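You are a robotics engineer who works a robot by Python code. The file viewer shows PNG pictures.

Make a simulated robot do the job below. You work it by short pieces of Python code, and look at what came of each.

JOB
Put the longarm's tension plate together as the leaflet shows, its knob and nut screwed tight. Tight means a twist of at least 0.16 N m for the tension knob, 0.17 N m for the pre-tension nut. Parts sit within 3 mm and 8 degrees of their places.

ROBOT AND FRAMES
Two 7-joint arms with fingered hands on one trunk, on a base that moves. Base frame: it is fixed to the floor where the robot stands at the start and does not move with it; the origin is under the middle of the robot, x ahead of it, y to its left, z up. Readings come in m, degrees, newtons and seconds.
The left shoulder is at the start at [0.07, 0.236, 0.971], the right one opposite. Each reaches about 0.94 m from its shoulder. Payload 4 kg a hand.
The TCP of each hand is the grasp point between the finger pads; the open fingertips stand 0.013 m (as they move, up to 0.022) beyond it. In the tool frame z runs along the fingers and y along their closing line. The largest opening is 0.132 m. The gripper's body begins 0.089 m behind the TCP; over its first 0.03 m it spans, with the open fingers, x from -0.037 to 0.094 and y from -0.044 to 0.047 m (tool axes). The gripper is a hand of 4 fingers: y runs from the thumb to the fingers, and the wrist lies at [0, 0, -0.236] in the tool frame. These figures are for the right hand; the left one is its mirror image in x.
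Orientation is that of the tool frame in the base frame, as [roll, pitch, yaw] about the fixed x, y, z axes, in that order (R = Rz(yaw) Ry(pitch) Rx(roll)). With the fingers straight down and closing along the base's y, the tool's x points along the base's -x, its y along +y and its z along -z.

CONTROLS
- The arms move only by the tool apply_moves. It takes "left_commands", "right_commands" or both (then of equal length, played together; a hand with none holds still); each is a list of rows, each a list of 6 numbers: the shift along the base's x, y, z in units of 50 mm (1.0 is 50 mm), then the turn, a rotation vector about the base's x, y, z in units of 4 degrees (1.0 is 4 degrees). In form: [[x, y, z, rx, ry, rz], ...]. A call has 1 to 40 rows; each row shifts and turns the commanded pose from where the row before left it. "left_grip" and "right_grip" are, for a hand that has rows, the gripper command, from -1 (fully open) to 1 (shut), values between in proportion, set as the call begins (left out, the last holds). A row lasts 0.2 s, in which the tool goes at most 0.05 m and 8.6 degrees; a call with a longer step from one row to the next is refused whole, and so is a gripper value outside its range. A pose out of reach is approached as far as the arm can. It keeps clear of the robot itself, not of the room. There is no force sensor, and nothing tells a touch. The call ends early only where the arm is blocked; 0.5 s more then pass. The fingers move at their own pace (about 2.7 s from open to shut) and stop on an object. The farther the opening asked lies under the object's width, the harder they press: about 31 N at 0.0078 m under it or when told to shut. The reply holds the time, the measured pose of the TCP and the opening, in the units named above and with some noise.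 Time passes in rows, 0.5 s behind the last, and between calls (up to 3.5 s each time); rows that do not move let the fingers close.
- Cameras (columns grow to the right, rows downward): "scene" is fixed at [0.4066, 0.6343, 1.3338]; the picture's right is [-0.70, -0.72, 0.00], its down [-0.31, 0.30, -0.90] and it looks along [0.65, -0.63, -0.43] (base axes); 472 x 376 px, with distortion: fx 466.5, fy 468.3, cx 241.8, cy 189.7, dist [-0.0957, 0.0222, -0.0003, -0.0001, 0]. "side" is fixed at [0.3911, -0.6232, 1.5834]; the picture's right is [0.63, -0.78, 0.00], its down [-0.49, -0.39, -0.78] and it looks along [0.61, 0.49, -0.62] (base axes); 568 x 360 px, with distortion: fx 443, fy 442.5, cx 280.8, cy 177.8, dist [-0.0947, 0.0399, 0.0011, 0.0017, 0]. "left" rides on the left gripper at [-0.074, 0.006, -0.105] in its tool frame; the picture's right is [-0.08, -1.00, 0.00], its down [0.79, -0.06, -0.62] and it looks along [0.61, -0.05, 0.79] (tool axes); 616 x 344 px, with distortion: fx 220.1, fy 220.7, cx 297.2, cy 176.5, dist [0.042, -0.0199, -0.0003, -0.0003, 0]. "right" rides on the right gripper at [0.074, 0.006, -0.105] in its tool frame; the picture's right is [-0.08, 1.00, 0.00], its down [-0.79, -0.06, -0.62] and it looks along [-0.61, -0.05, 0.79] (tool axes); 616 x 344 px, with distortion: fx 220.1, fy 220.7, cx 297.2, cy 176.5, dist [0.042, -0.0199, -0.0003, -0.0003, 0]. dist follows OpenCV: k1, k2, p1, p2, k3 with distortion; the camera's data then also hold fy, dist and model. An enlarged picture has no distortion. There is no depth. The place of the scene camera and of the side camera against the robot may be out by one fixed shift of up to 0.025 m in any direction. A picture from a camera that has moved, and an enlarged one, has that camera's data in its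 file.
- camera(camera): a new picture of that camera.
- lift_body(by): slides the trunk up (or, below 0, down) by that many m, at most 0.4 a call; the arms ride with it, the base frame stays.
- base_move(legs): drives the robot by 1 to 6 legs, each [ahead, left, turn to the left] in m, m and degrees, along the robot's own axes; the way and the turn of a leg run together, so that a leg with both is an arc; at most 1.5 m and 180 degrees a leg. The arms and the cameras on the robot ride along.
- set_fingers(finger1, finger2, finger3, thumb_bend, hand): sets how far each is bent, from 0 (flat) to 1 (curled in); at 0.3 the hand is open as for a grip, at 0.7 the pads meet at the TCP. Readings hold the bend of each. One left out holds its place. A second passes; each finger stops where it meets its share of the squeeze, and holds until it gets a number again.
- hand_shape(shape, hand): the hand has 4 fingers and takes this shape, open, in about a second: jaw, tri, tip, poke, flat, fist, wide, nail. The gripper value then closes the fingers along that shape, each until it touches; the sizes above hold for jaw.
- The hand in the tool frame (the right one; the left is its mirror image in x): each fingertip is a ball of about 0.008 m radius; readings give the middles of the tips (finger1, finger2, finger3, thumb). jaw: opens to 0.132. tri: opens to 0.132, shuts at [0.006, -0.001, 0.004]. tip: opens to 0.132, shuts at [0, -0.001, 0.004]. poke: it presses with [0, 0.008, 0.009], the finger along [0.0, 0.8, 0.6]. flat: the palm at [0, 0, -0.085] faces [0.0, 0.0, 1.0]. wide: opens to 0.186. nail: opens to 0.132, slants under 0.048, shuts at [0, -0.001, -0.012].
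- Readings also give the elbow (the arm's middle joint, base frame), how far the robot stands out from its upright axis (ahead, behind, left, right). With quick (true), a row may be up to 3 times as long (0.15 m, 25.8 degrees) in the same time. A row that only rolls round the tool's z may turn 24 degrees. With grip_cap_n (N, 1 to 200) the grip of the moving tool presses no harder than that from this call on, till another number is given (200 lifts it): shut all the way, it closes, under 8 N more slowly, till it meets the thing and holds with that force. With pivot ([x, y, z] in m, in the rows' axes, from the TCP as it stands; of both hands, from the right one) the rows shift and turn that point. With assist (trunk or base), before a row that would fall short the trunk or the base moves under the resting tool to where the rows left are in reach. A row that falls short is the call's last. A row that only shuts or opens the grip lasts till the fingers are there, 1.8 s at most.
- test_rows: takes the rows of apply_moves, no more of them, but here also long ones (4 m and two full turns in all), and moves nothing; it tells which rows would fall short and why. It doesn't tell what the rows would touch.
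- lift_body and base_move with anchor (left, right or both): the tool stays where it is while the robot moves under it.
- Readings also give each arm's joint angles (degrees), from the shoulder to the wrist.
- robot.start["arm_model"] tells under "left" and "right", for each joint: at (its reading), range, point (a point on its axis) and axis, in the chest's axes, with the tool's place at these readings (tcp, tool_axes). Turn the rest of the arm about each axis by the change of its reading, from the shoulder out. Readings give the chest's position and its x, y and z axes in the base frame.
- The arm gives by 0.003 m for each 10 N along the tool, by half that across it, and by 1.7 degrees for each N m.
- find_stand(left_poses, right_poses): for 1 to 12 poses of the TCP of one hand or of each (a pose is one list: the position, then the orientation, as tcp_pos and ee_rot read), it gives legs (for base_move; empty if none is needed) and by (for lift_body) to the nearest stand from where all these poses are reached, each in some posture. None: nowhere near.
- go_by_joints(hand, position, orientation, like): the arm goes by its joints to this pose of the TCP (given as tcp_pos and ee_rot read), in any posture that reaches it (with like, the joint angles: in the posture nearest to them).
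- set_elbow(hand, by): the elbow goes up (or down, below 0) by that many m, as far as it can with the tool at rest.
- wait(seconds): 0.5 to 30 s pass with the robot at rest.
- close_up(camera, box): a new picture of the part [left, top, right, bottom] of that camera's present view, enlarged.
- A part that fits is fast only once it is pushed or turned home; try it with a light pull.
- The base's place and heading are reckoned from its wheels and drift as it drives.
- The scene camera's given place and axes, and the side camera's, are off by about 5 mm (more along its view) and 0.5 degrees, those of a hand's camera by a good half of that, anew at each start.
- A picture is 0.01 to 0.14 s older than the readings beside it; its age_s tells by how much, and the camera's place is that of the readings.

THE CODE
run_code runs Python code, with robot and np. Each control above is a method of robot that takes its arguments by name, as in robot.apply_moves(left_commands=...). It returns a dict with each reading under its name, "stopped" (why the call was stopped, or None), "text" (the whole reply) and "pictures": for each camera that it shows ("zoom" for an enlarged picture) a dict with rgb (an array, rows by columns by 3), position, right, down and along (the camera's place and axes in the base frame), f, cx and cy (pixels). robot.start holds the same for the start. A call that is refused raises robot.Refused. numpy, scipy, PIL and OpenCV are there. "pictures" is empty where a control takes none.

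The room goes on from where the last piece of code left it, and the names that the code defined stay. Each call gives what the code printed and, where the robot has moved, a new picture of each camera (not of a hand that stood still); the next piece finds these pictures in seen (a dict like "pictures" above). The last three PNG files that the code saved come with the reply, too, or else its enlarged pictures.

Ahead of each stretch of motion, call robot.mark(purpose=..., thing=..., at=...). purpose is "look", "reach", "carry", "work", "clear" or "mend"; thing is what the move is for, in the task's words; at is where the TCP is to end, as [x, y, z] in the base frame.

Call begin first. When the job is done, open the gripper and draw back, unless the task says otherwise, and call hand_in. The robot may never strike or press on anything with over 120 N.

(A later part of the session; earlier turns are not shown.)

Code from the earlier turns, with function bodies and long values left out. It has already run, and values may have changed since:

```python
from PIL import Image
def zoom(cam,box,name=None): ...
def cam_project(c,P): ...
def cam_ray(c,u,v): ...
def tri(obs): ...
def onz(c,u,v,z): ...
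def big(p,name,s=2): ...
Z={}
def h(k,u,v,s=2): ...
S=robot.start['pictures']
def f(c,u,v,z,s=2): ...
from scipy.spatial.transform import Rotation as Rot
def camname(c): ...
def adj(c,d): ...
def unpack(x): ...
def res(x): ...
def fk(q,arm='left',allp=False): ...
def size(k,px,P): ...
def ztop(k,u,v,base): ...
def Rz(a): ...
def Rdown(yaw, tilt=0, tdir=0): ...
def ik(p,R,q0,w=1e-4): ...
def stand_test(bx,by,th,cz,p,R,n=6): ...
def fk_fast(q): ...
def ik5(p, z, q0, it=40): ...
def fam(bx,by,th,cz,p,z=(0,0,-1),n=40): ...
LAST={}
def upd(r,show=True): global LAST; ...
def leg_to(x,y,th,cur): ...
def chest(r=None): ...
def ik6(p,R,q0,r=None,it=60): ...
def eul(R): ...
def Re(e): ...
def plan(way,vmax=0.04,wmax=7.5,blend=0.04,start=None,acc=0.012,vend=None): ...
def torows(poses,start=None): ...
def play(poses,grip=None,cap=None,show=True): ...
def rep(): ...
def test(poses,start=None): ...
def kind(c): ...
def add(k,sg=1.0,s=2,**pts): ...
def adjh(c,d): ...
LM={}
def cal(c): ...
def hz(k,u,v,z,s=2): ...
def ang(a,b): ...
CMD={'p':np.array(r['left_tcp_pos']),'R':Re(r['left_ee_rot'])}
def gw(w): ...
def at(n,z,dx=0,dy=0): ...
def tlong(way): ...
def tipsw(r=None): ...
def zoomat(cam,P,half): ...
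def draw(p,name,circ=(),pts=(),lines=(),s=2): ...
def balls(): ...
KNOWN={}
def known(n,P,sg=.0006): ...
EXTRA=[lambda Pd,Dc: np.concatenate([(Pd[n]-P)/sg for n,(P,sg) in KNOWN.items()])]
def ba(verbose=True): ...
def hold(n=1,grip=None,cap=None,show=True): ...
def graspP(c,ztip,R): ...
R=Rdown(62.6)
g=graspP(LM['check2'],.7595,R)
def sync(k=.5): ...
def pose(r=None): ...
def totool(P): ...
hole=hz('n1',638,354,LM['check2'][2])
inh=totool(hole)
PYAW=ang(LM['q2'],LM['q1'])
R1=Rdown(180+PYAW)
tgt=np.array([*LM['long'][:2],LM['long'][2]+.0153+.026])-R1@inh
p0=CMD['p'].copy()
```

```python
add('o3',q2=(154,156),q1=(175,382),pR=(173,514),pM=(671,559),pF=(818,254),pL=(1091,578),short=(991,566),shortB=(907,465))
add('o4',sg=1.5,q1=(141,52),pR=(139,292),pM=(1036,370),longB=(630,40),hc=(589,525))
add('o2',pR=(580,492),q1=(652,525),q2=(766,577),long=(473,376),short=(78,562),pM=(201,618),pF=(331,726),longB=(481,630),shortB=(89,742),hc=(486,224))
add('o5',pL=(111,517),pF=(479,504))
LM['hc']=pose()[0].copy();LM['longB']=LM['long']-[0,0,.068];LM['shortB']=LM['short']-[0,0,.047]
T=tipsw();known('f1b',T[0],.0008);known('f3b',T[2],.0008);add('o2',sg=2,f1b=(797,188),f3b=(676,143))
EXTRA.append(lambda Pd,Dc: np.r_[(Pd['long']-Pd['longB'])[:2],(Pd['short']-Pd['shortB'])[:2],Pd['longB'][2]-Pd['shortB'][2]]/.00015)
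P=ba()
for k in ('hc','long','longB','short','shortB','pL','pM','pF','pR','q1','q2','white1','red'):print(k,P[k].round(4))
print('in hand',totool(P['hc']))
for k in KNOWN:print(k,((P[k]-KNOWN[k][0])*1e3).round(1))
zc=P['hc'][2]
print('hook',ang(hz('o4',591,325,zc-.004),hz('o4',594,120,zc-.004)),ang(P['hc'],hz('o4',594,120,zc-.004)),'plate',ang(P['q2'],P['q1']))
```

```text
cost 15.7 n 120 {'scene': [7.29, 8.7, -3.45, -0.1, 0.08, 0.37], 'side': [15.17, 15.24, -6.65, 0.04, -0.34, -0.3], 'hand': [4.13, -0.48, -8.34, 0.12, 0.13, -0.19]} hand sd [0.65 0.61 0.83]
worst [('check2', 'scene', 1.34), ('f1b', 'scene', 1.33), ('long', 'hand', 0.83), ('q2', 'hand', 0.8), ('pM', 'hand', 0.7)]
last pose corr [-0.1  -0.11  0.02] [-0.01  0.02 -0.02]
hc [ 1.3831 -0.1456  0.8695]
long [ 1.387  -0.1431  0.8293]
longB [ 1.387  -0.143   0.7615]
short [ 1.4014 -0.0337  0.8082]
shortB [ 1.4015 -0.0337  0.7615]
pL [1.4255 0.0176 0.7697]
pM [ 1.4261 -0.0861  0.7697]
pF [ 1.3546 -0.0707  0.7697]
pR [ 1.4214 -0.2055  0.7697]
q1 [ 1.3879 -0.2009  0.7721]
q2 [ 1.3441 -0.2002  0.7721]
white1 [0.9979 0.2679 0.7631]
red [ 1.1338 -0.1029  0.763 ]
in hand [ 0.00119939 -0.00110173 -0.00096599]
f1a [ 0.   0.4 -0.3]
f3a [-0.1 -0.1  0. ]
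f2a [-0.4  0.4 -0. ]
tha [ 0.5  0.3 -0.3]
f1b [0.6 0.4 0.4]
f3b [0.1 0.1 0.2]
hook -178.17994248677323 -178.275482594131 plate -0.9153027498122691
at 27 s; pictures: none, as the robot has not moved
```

```python
PYAW=-1.0
inh=totool(LM['hc']);sync()
R1=Rz(-2.8)@Rdown(178.7)
tgt=np.array([*LM['long'][:2],LM['long'][2]+.0153+.003])-R1@inh
play(plan([(tgt,R1)],acc=.006));
def hw(): return pose()[0]+pose()[1]@inh
print('hole-stud',((hw()-LM['long'])*1e3).round(1))
def look(n,P,hh=60,hs=40):
    Z[n+'h']=zoomat('left',P,hh);Z[n+'s']=zoomat('scene',P,hs);return Z[n+'h'],Z[n+'s']
a,b=look('p',hw()-[0,0,.02],70)
draw(a,'a.png',[(hw(),.0053,'h',(255,0,0)),(LM['longB'],.004,'h',(0,255,0))],pts=[LM['long']],lines=[(LM['long'],LM['longB'])])
draw(b,'b.png',[(hw(),.015,'h',(255,0,0))],lines=[(LM['long']+[0,0,.03],LM['longB'])])
```

```text
t 28.0 tcp [ 1.3869 -0.1429  0.8459] err mm [ 1.2  1.2 -0.7] rot err [0.  0.1 0. ] w 0.026 q [-33.0, 141.0, -46.0, 79.0, 4.0, 52.0, 80.0] elbow [ 1.09 -0.19  1.28] chest z 1.0801
  tips [[-0.0238, 0.0793, 0.0044], [0.0003, 0.0201, 0.0051], [0.0229, 0.0777, 0.0037], [0.0008, -0.0214, 0.0039]]
hole-stud [ 1.2  1.2 17.6]
at 28 s; pictures: scene, left, side, a.png, b.png
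```

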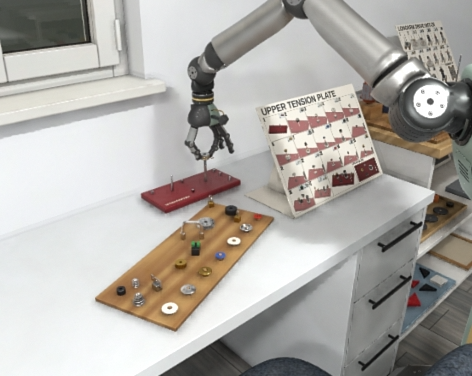

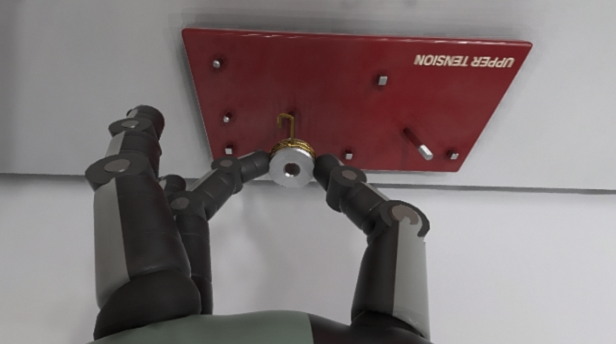

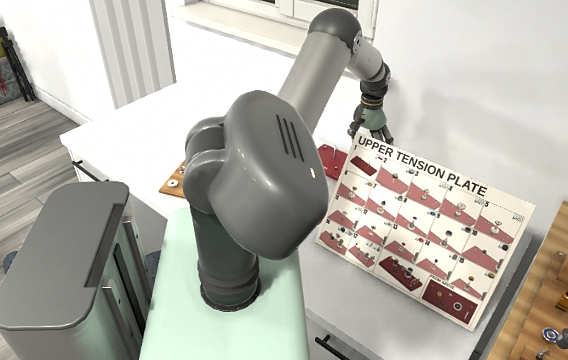

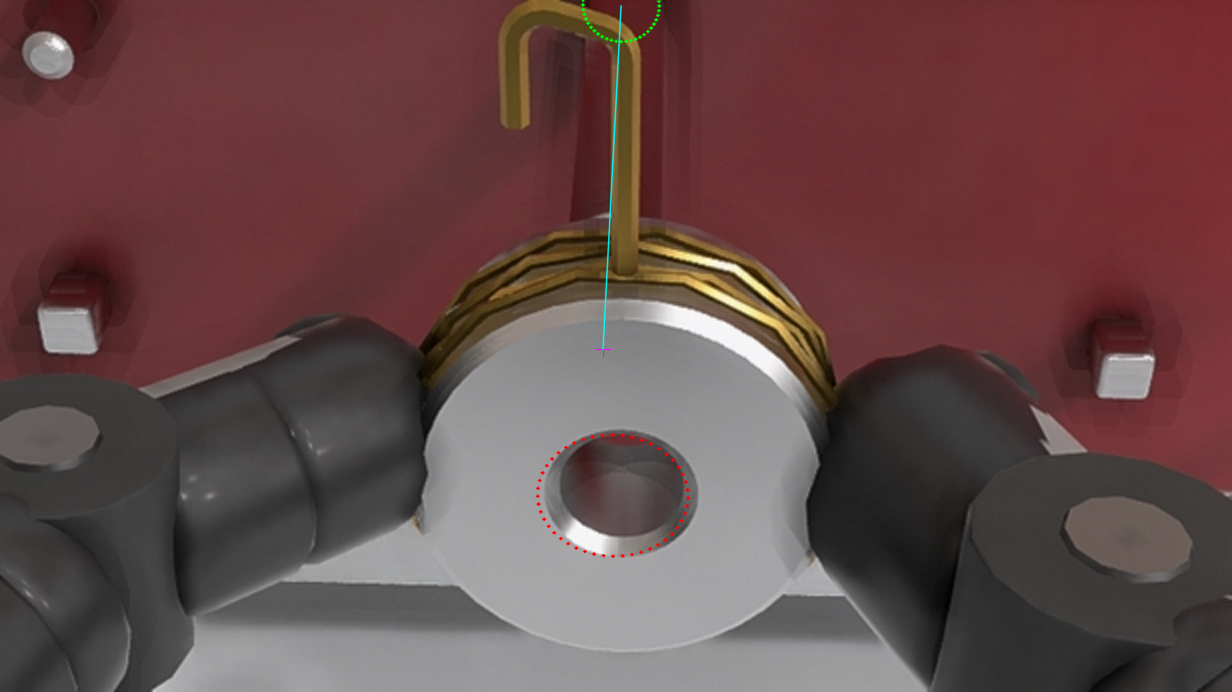

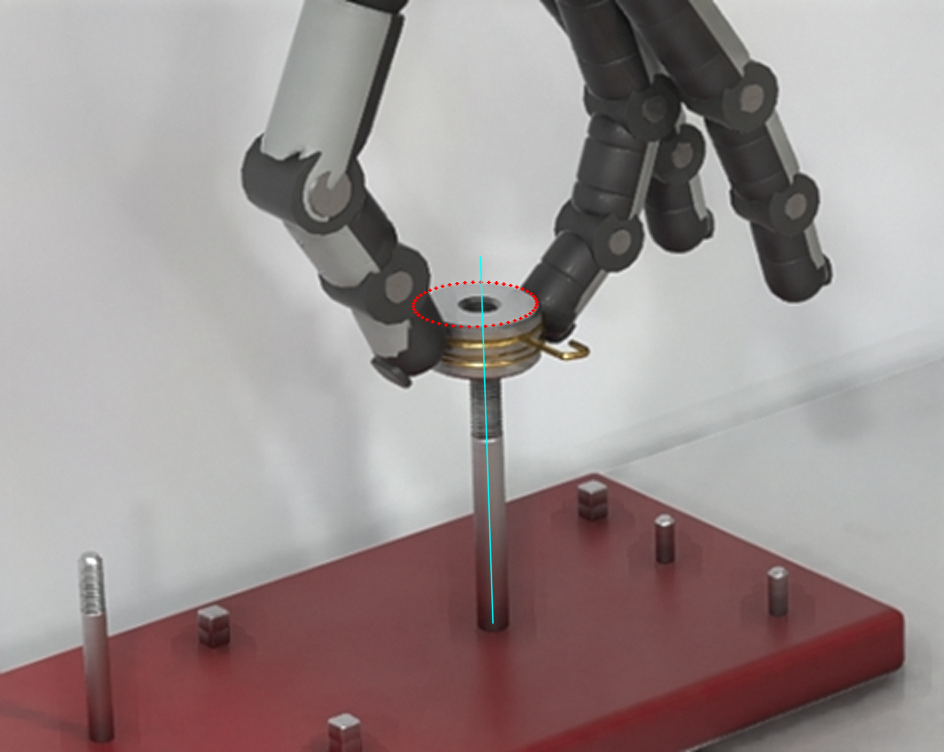

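```python
c0=S['left'];R0=Re(robot.start['left_ee_rot']);p0_=np.array(robot.start['left_tcp_pos'])
CAMP=R0.T@(c0['position']-p0_);CAMR=R0.T@np.array([c0['right'],c0['down'],c0['along']]).T;print(CAMP,CAMR)
def campose(c):
    R=np.array([c['right'],c['down'],c['along']]).T@CAMR.T;R=Rot.from_matrix(R).as_matrix();return c['position']-R@CAMP,R
for c in (Z['ph'],seen['left'],robot.camera(camera='left')['pictures']['left']):
    p,R=campose(c);print(p.round(4),eul(R).round(2),c['age_s'])
print(LAST['left_tcp_pos'],LAST['left_ee_rot'])
for k in ('o1','o3','o4','n1','m1','m5','k1'):p,R=campose(Z[k]);print(k,p.round(4),eul(R).round(2))
```

```text
[-0.07364863  0.00568974 -0.1037678 ] [[-0.0765574   0.78585877  0.61363683]
 [-0.99703514 -0.06090636 -0.04634863]
 [ 0.00087291 -0.61535523  0.78822889]]
[ 1.3865 -0.1421  0.8475] [-179.95   -0.08   -3.8 ] 0.038
[ 1.3865 -0.1421  0.8475] [-179.95   -0.08   -3.8 ] 0.038
[ 1.3865 -0.1421  0.8475] [-179.95   -0.08   -3.8 ] 0.038
[1.3869, -0.1429, 0.8459] [180.0, 0.1, -4.1]
o1 [ 1.3828 -0.1463  0.8693] [179.8    0.07  -1.22]
o3 [ 1.3828 -0.1463  0.8693] [179.8    0.07  -1.22]
o4 [ 1.3828 -0.1463  0.8693] [179.8    0.07  -1.22]
n1 [1.155  0.1559 0.7651] [-179.66    0.04 -117.49]
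m1 [1.1483 0.1513 0.7846] [ 179.88   -0.15 -118.1 ]
m5 [1.1483 0.1513 0.7846] [ 179.88   -0.15 -118.1 ]
k1 [1.113 0.21  0.799] [-179.65   -0.08 -107.81]
at 28 s; pictures: none, as the robot has not moved
```

```python
CAMP=np.array([-.074,.006,-.1046]);al=np.array([.615,-.048,.787]);al/=np.linalg.norm(al);rt=np.cross(al,[0,0,-1.]);rt/=np.linalg.norm(rt);rt*=-np.sign(rt[1]);CAMR=np.array([rt,np.cross(al,rt),al]).T;print(CAMR.T)
def sync(k=.2):
    p,R=pose();CMD['p']=CMD['p']+k*(p-CMD['p']);CMD['R']=Rot.from_rotvec(Rot.from_matrix(R@CMD['R'].T).as_rotvec()*k*.5).as_matrix()@CMD['R']
def pinned(c):
    c=dict(c);c['position']=CMD['p']+CMD['R']@CAMP;c['right'],c['down'],c['along']=(CMD['R']@CAMR).T;return c
_zoom=zoom
def zoom(cam,box,name=None):
    p=_zoom(cam,box,name)
    return pinned(p) if cam=='left' else p
def totool(P): return CMD['R'].T@(np.array(P)-CMD['p'])
def tow(t): return CMD['p']+CMD['R']@np.array(t)
def tipsw(r=None): return np.array(LAST['left_fingertips'])@CMD['R'].T+CMD['p']
def hw(): return tow(inh)
def shift(k,free_z=False,**pts):
    # how far the map's landmarks must be shifted to fit this picture
    A=[];b=[]
    for n,(u,v) in pts.items():
        c,a,bb=h(k,u,v);o,d=cam_ray(cal(c),a,bb);M=np.eye(3)-np.outer(d,d);A.append(M/.00015);b.append(M@(o-LM[n])/.00015)
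    A.append(np.array([[0,0,1/.0005]]));b.append([0]);A=np.vstack(A);b=np.concatenate(b)
    s=np.linalg.lstsq(A,b,rcond=None)[0];print('shift mm',(s*1e3).round(2),'rms',np.sqrt(np.mean((A@s-b)**2)).round(2));return s
CMD['p']=CMD['p']+[.0007,.0014,.0005]
Z['ph']=pinned(Z['ph'])
s=shift('ph',q1=(47,56),pR=(68,330),pM=(1124,378))
hole=hz('ph',622,492,CMD['p'][2]+.001);inh=totool(hole);print('inh',inh,'hole-stud',((hole-LM['long']-s)*1e3).round(2))
print('hook',ang(hole,hz('ph',627,50,hole[2]-.004)))
```

```text
[[-0.07781214 -0.99696804 -0.        ]
 [ 0.78465387 -0.06124128 -0.61690179]
 [ 0.61503137 -0.04800245  0.78704014]]
shift mm [ 0.5  -0.26  0.89] rms 1.01
inh [ 0.00051442 -0.00086409 -0.001     ] hole-stud [-0.5   1.47 17.94]
hook 179.2897885759023
at 28 s; pictures: none, as the robot has not moved
```

```python
p0=CMD['p'].copy();p1=p0+[.0004,-.0014,-.001];p2=p1.copy();p2[2]=.777
play(plan([(p1,CMD['R']),(p2,CMD['R'])],acc=.003,vmax=.014,blend=.001));
a,b=look('q',hw(),80)
draw(a,'a.png',[(hw(),.0053,'h',(255,0,0))],pts=[LM['long']],lines=[(LM['long'],LM['longB'])])
draw(b,'b.png',[(hw(),.015,'h',(255,0,0))],lines=[(LM['long']+[0,0,.03],LM['longB'])])
```

```text
t 30.2 tcp [ 1.3866 -0.145   0.7785] err mm [-0.2 -0.9  1.5] rot err [-0.  0.  0.] w 0.0258 q [-40.0, 136.0, -41.0, 78.0, 3.0, 45.0, 79.0] elbow [ 1.11 -0.19  1.25] chest z 1.0804
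  tips [[-0.0238, 0.0793, 0.0044], [0.0002, 0.0205, 0.0049], [0.0229, 0.0777, 0.0037], [0.0008, -0.0214, 0.0039]]
at 30 s; pictures: scene, left, side, a.png, b.png
```

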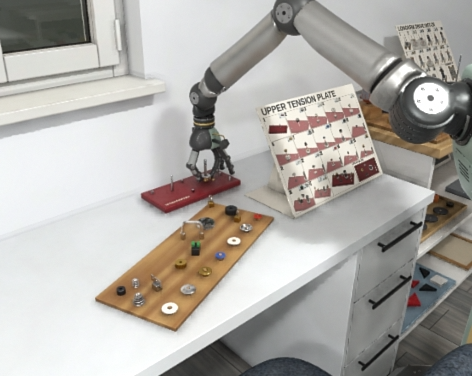

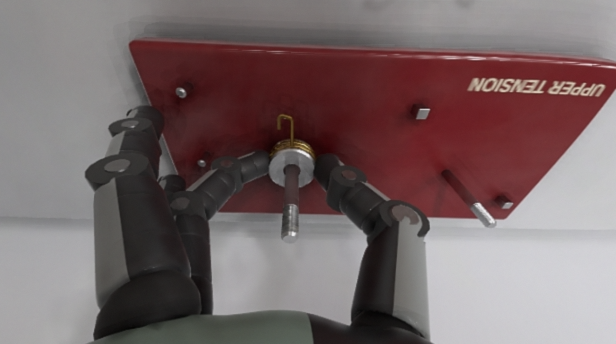

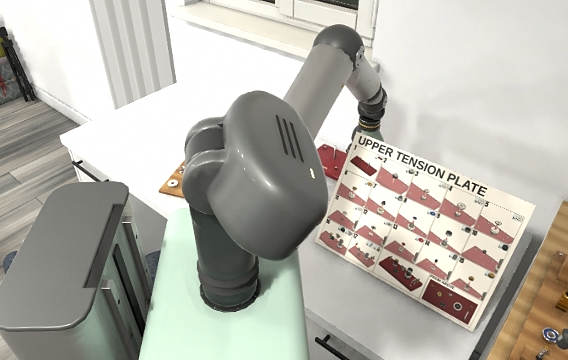

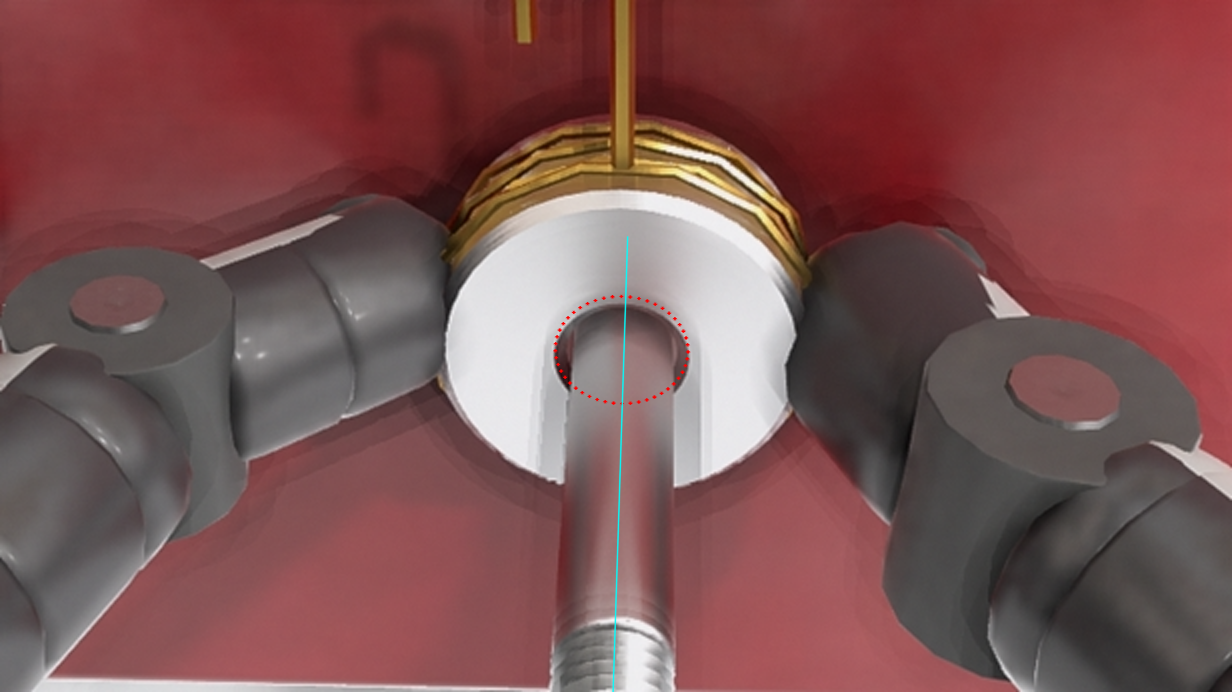

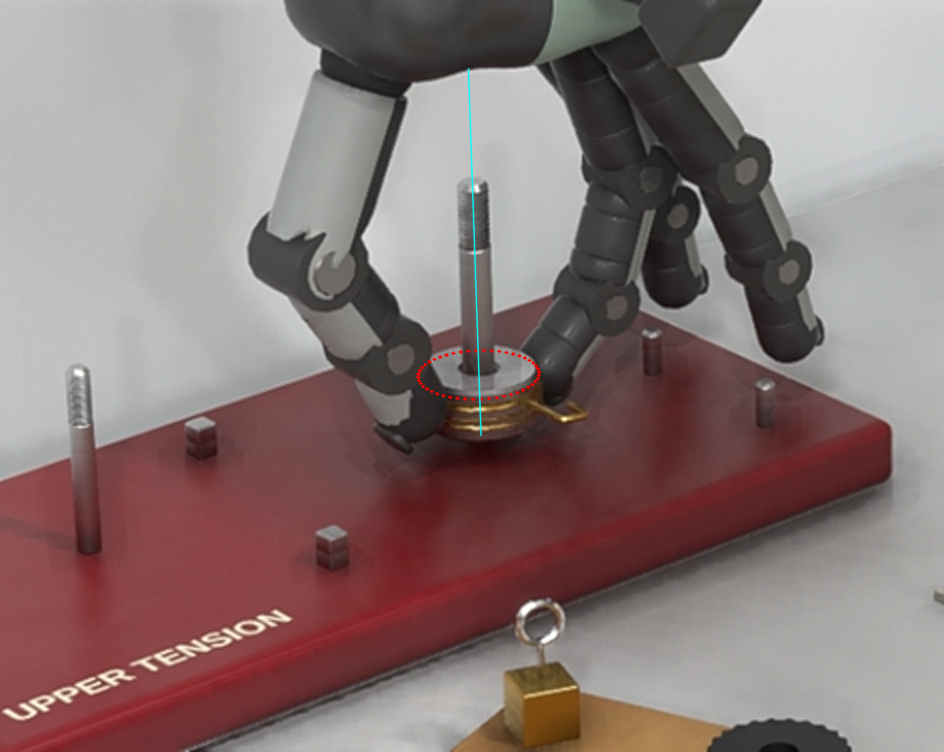

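```python
p2=CMD['p']-[0,0,.004]
play(plan([(p2,CMD['R'])],acc=.003));
a,b=look('q',hw(),80)
Z['qs']=zoom('scene',[185,160,230,196])
draw(Z['qs'],'b.png',[(LM['longB'],.015,'h',(0,255,0)),(hw(),.015,'h',(255,0,0))]+balls())
draw(a,'a.png',[(hw(),.0053,'h',(255,0,0))])
```

```text
t 30.8 tcp [ 1.3879 -0.1451  0.7766] err mm [ 1.1 -1.   3.6] rot err [-0.  -0.1  0. ] w 0.0258 q [-41.0, 136.0, -41.0, 78.0, 3.0, 45.0, 79.0] elbow [ 1.11 -0.19  1.25] chest z 1.0804
  tips [[-0.0238, 0.0793, 0.0044], [0.0002, 0.0205, 0.0049], [0.0229, 0.0777, 0.0037], [0.0008, -0.0214, 0.0039]]
at 31 s; pictures: scene, side, b.png, a.png
```

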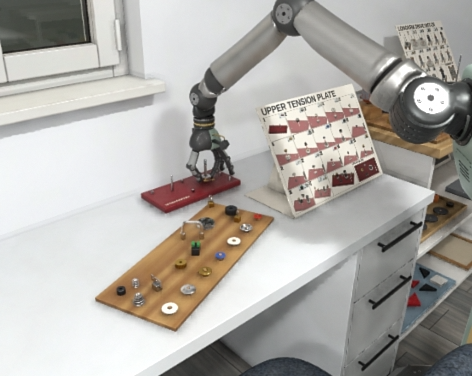

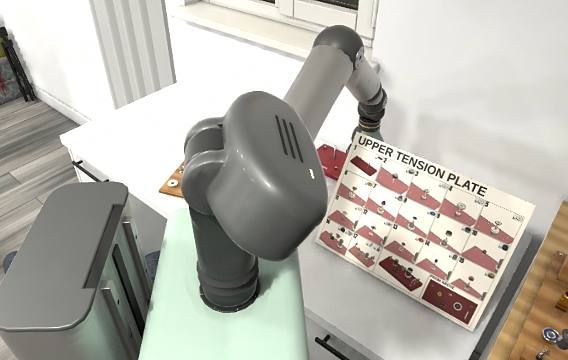

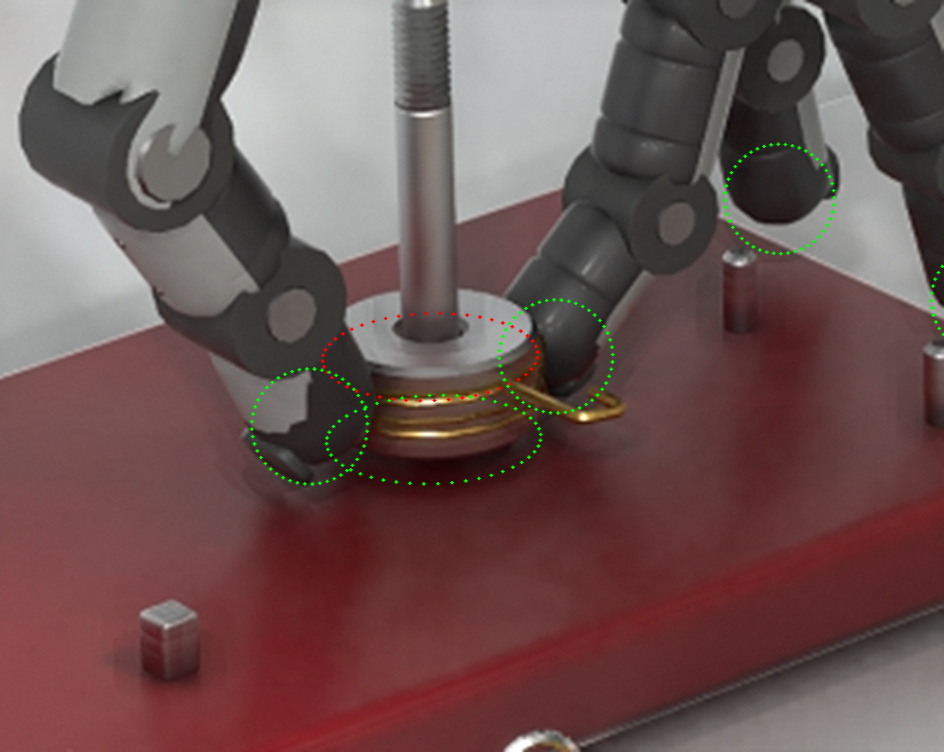

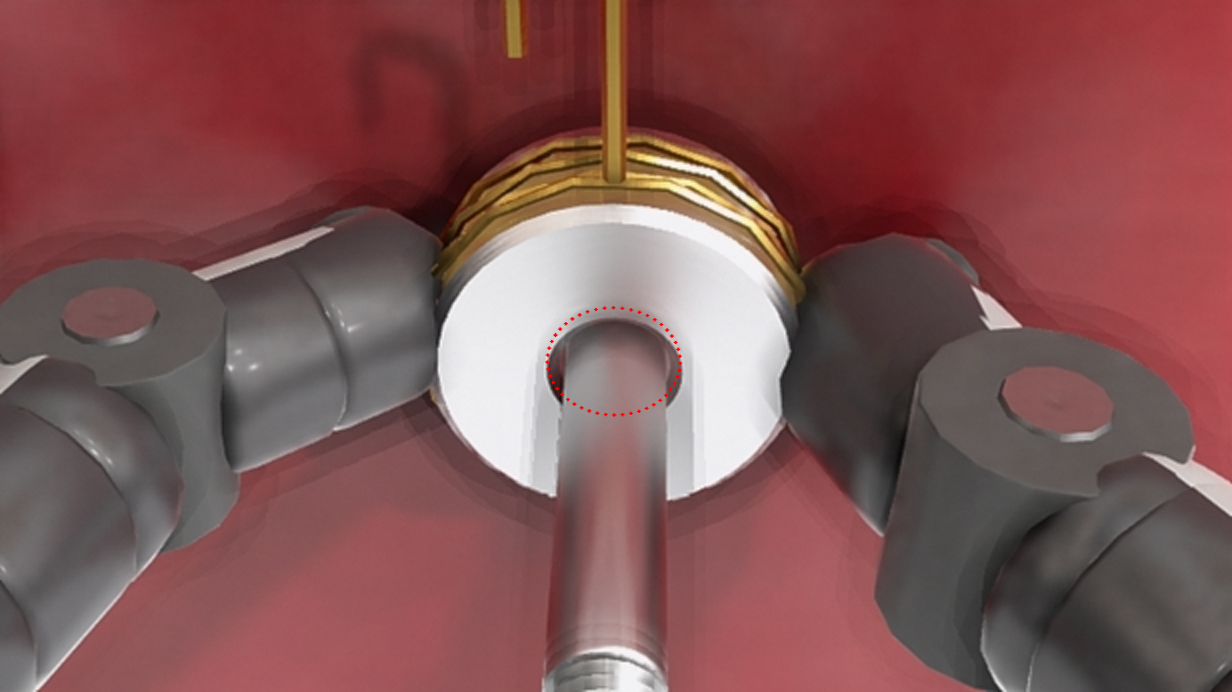

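```python
def tr(*a): 
    P,e=tri([(cal(h(*x)[0]),)+h(*x)[1:] for x in a]);print(P.round(4),(np.array(e)*1e3).round(2));return P
tr(('s2',365,452),('m3',478,66));tr(('s2',443,454),('d2',100,284));tr(('s1',612,341),('d1',497,362))
def zon(k,u,v,xy):
    c,a,b=h(k,u,v);o,d=cam_ray(cal(c),a,b);t=np.dot(np.array(xy)[:2]-o[:2],d[:2])/np.dot(d[:2],d[:2]);return o+t*d
print('check top now',zon('qs',430,328,LM['long']),'board',LM['check'])
print('peg foot',zon('qs',172,680,LM['pF']+[-.0028,.0028,0]),'peg top',zon('qs',169,612,LM['pF']))
p=zoom('scene',[196,170,216,186]);Image.fromarray(np.clip(p['rgb']*1.8,0,255).astype(np.uint8)).resize((944,752),Image.LANCZOS).save('a.png')
Image.fromarray(Z['s1']['rgb'][20:120,220:360]).resize((980,700),Image.LANCZOS).save('b.png')
```

```text
[1.1193 0.1204 0.7518] [0.01 0.01]
[1.1075 0.1079 0.7515] [0.18 0.18]
[1.0712 0.2468 0.7445] [0.78 0.78]
check top now [ 1.38692788 -0.14309563  0.77844051] board [1.11830082 0.21407979 0.76454343]
peg foot [ 1.3514682  -0.06835208  0.7613392 ] peg top [ 1.35457361 -0.07074953  0.76951311]
at 31 s; pictures: a.png, b.png
```

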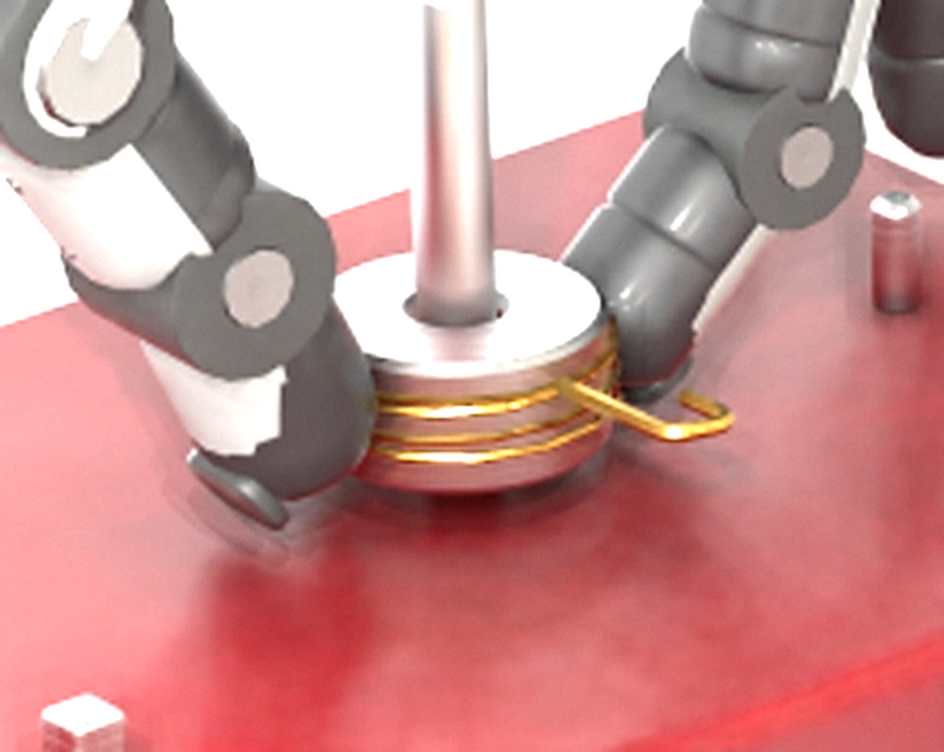

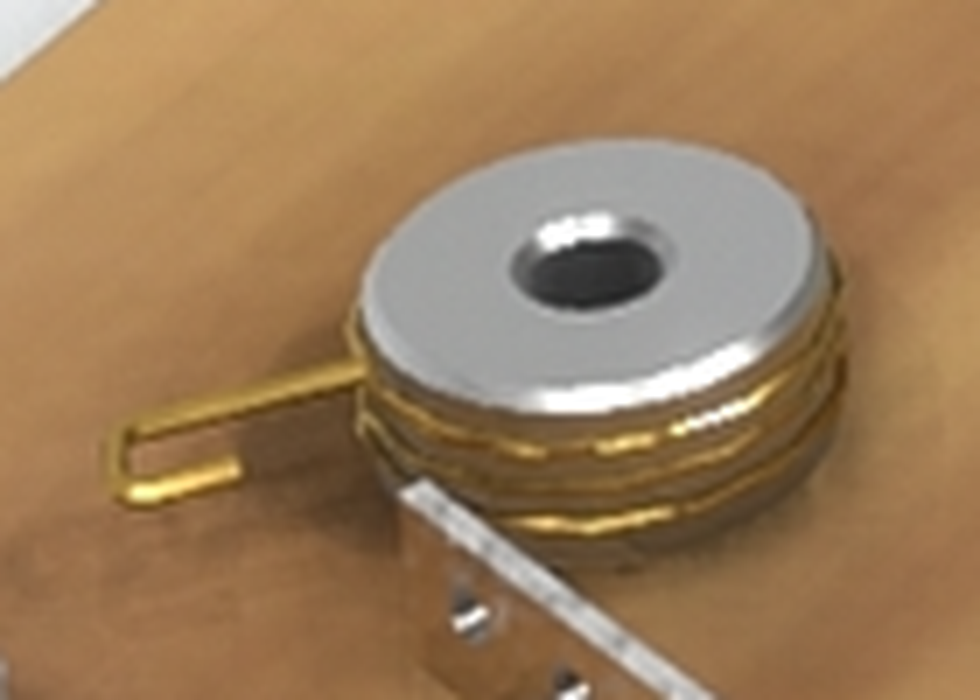

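```python
ZB=.7515;ZP=.7614
T=tipsw();print(T)
print('nail',zon('qs',308,478,T[3]+[0,.003,0]),'thumb ball',zon('qs',325,462,T[3]),'finger nail',zon('qs',562,394,T[1]-[0,.003,0]),'idle',zon('qs',778,222,T[2]))
Z['qh2']=zoom('left',[130,30,560,270]);draw(Z['qh2'],'a.png',pts=[LM[k] for k in ('q1','q2','pF','short','pL','long')])
Z['qs2']=zoom('scene',[200,160,245,196]);draw(Z['qs2'],'b.png',balls())
```

```text
[[ 1.35737232 -0.22146909  0.7686    ]
 [ 1.38551495 -0.16453551  0.7681    ]
 [ 1.4040672  -0.22321211  0.7693    ]
 [ 1.38910915 -0.12278564  0.7691    ]]
nail [ 1.38794311 -0.12127176  0.76197087] thumb ball [ 1.38788845 -0.12433512  0.76346796] finger nail [ 1.38651741 -0.16633077  0.76126564] idle [ 1.40422306 -0.22303388  0.76550834]
at 31 s; pictures: a.png, b.png
```

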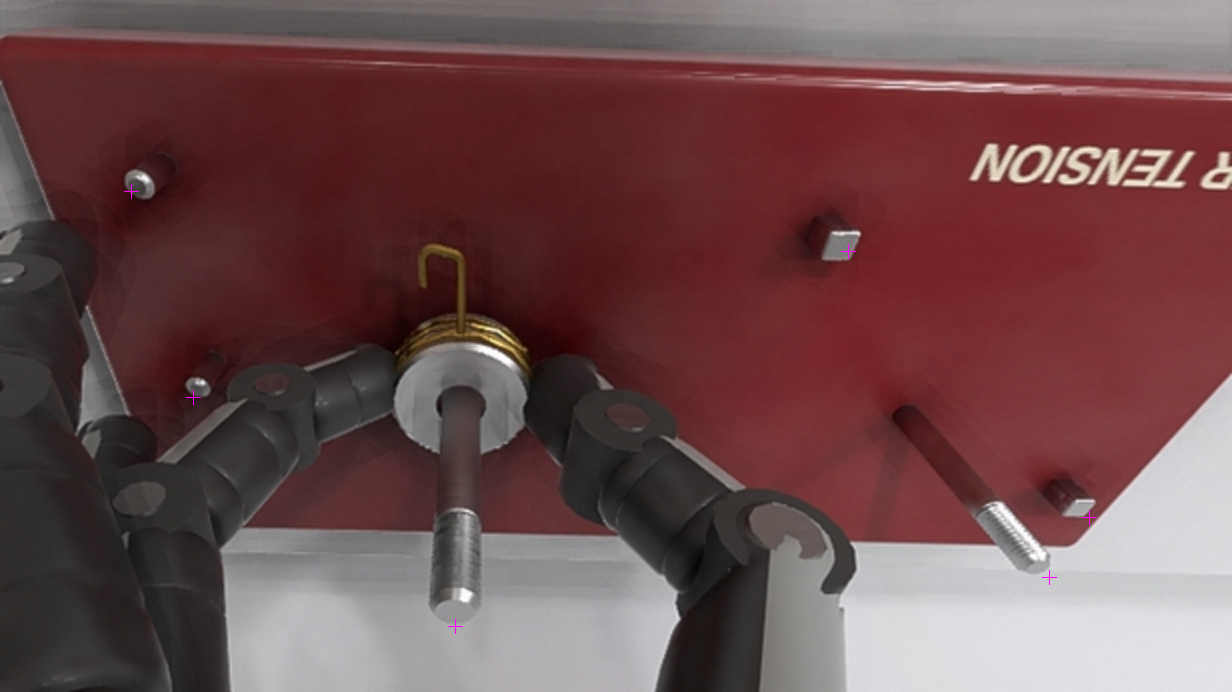

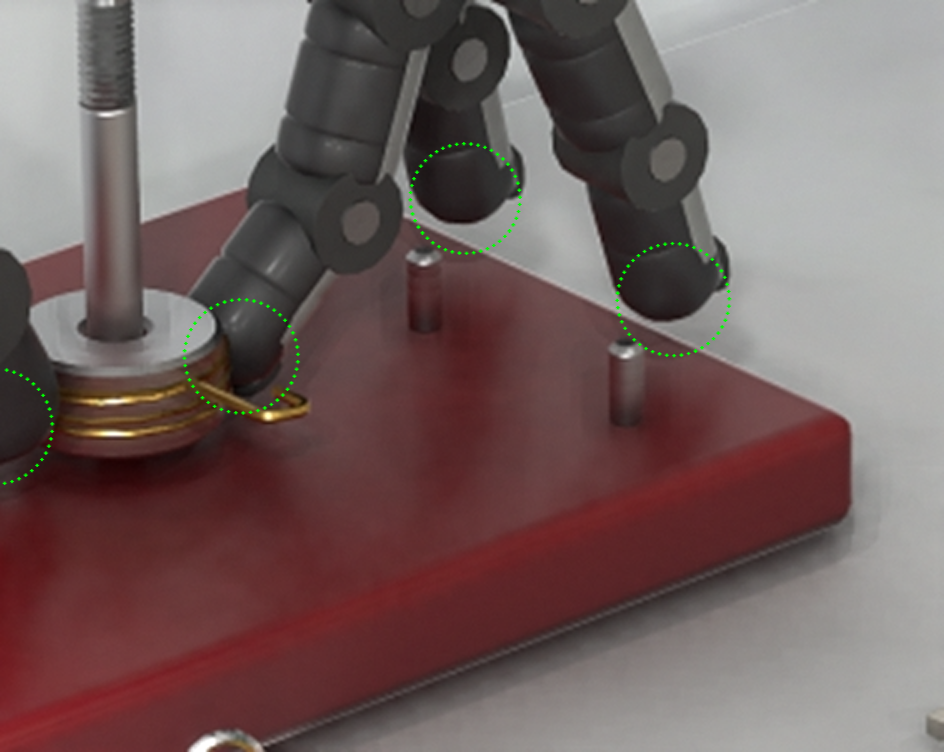

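```python
robot.mark(purpose='work',thing='check spring',at=[1.387,-.144,.774])
play(plan([(CMD['p']-[0,0,.003],CMD['R'])],acc=.003));
Z['qs']=zoom('scene',[185,160,230,196])
draw(Z['qs'],'b.png',[(LM['longB'],.015,'h',(0,255,0)),(LM['longB']+[0,0,.013],.015,'h',(255,0,0))])
```

```text
t 31.5 tcp [ 1.3883 -0.1449  0.7739] err mm [ 1.5 -0.8  3.9] rot err [ 0.2 -0.2  0.1] w 0.0261 q [-41.0, 136.0, -40.0, 78.0, 2.0, 45.0, 79.0] elbow [ 1.11 -0.19  1.24] chest z 1.0806
  tips [[-0.0238, 0.0793, 0.0044], [0.0002, 0.0205, 0.0049], [0.0229, 0.0777, 0.0037], [0.0008, -0.0214, 0.0039]]
at 32 s; pictures: scene, side, b.png
```

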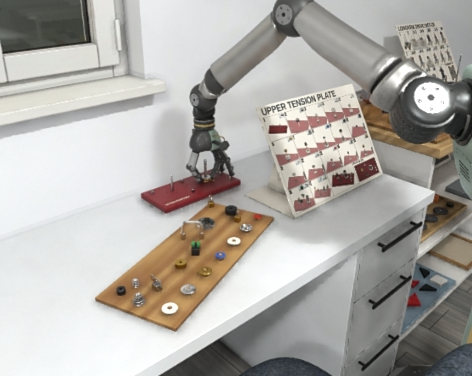

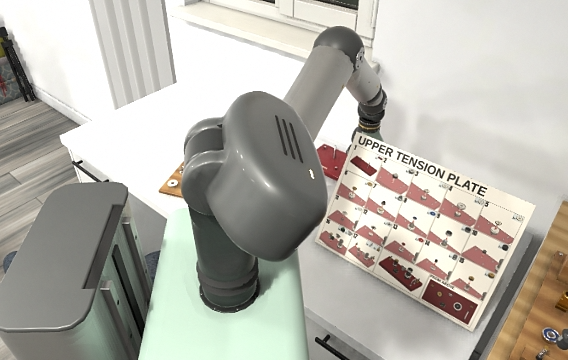

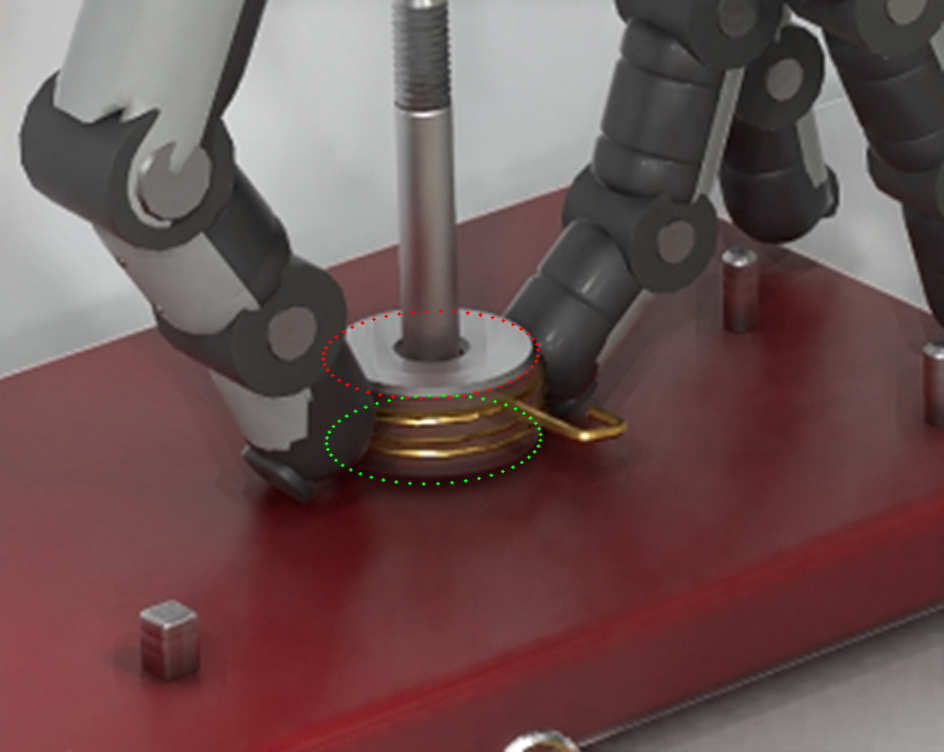

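```python
play(plan([(CMD['p']-[0,0,.0025],CMD['R'])],acc=.003));
Z['qs']=zoom('scene',[185,160,230,196])
draw(Z['qs'],'b.png',[(LM['longB'],.015,'h',(0,255,0)),(LM['longB']+[0,0,.013],.015,'h',(255,0,0))])
```

```text
t 32.1 tcp [ 1.3883 -0.1449  0.7738] err mm [ 1.5 -0.8  6.3] rot err [ 0.3 -0.3  0.1] w 0.0262 q [-42.0, 136.0, -40.0, 78.0, 2.0, 45.0, 79.0] elbow [ 1.11 -0.19  1.24] chest z 1.0802
  tips [[-0.0238, 0.0793, 0.0044], [-0.0004, 0.0202, 0.0057], [0.0229, 0.0777, 0.0037], [0.0008, -0.0214, 0.0039]]
at 32 s; pictures: scene, side, b.png
```

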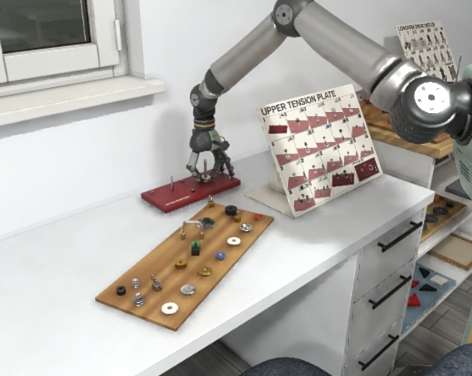

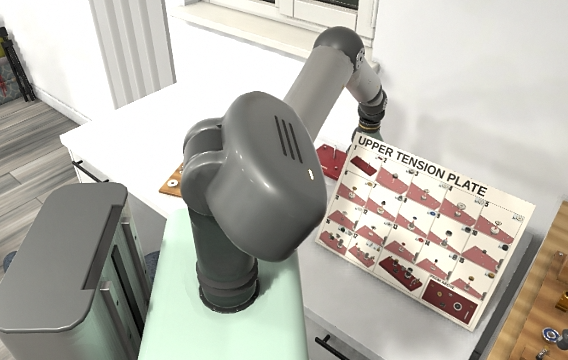

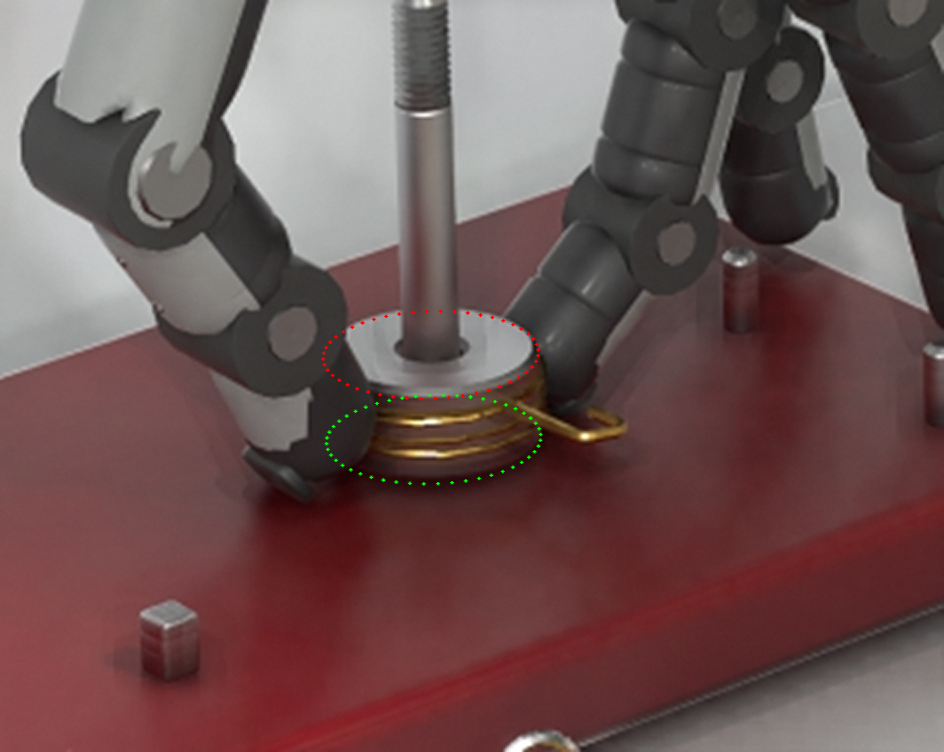

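```python
p=CMD['p'].copy();p[2]=.7755
play(plan([(p,CMD['R'])],acc=.004));
Z['qs']=zoom('scene',[185,160,230,196])
draw(Z['qs'],'b.png',[(LM['longB'],.015,'h',(0,255,0)),(LM['longB']+[0,0,.013],.015,'h',(255,0,0))])
Z['qh']=zoomat('left',hw()+[-.01,0,0],70);draw(Z['qh'],'a.png')
```

```text
t 33.0 tcp [ 1.3867 -0.1444  0.7751] err mm [-0.1 -0.3 -0.4] rot err [0.1 0.1 0.2] w 0.026 q [-41.0, 136.0, -41.0, 78.0, 2.0, 45.0, 79.0] elbow [ 1.11 -0.19  1.24] chest z 1.0809
  tips [[-0.0238, 0.0793, 0.0044], [-0.0004, 0.0202, 0.0057], [0.0229, 0.0777, 0.0037], [0.0008, -0.0214, 0.0039]]
at 33 s; pictures: scene, side, b.png, a.png
```

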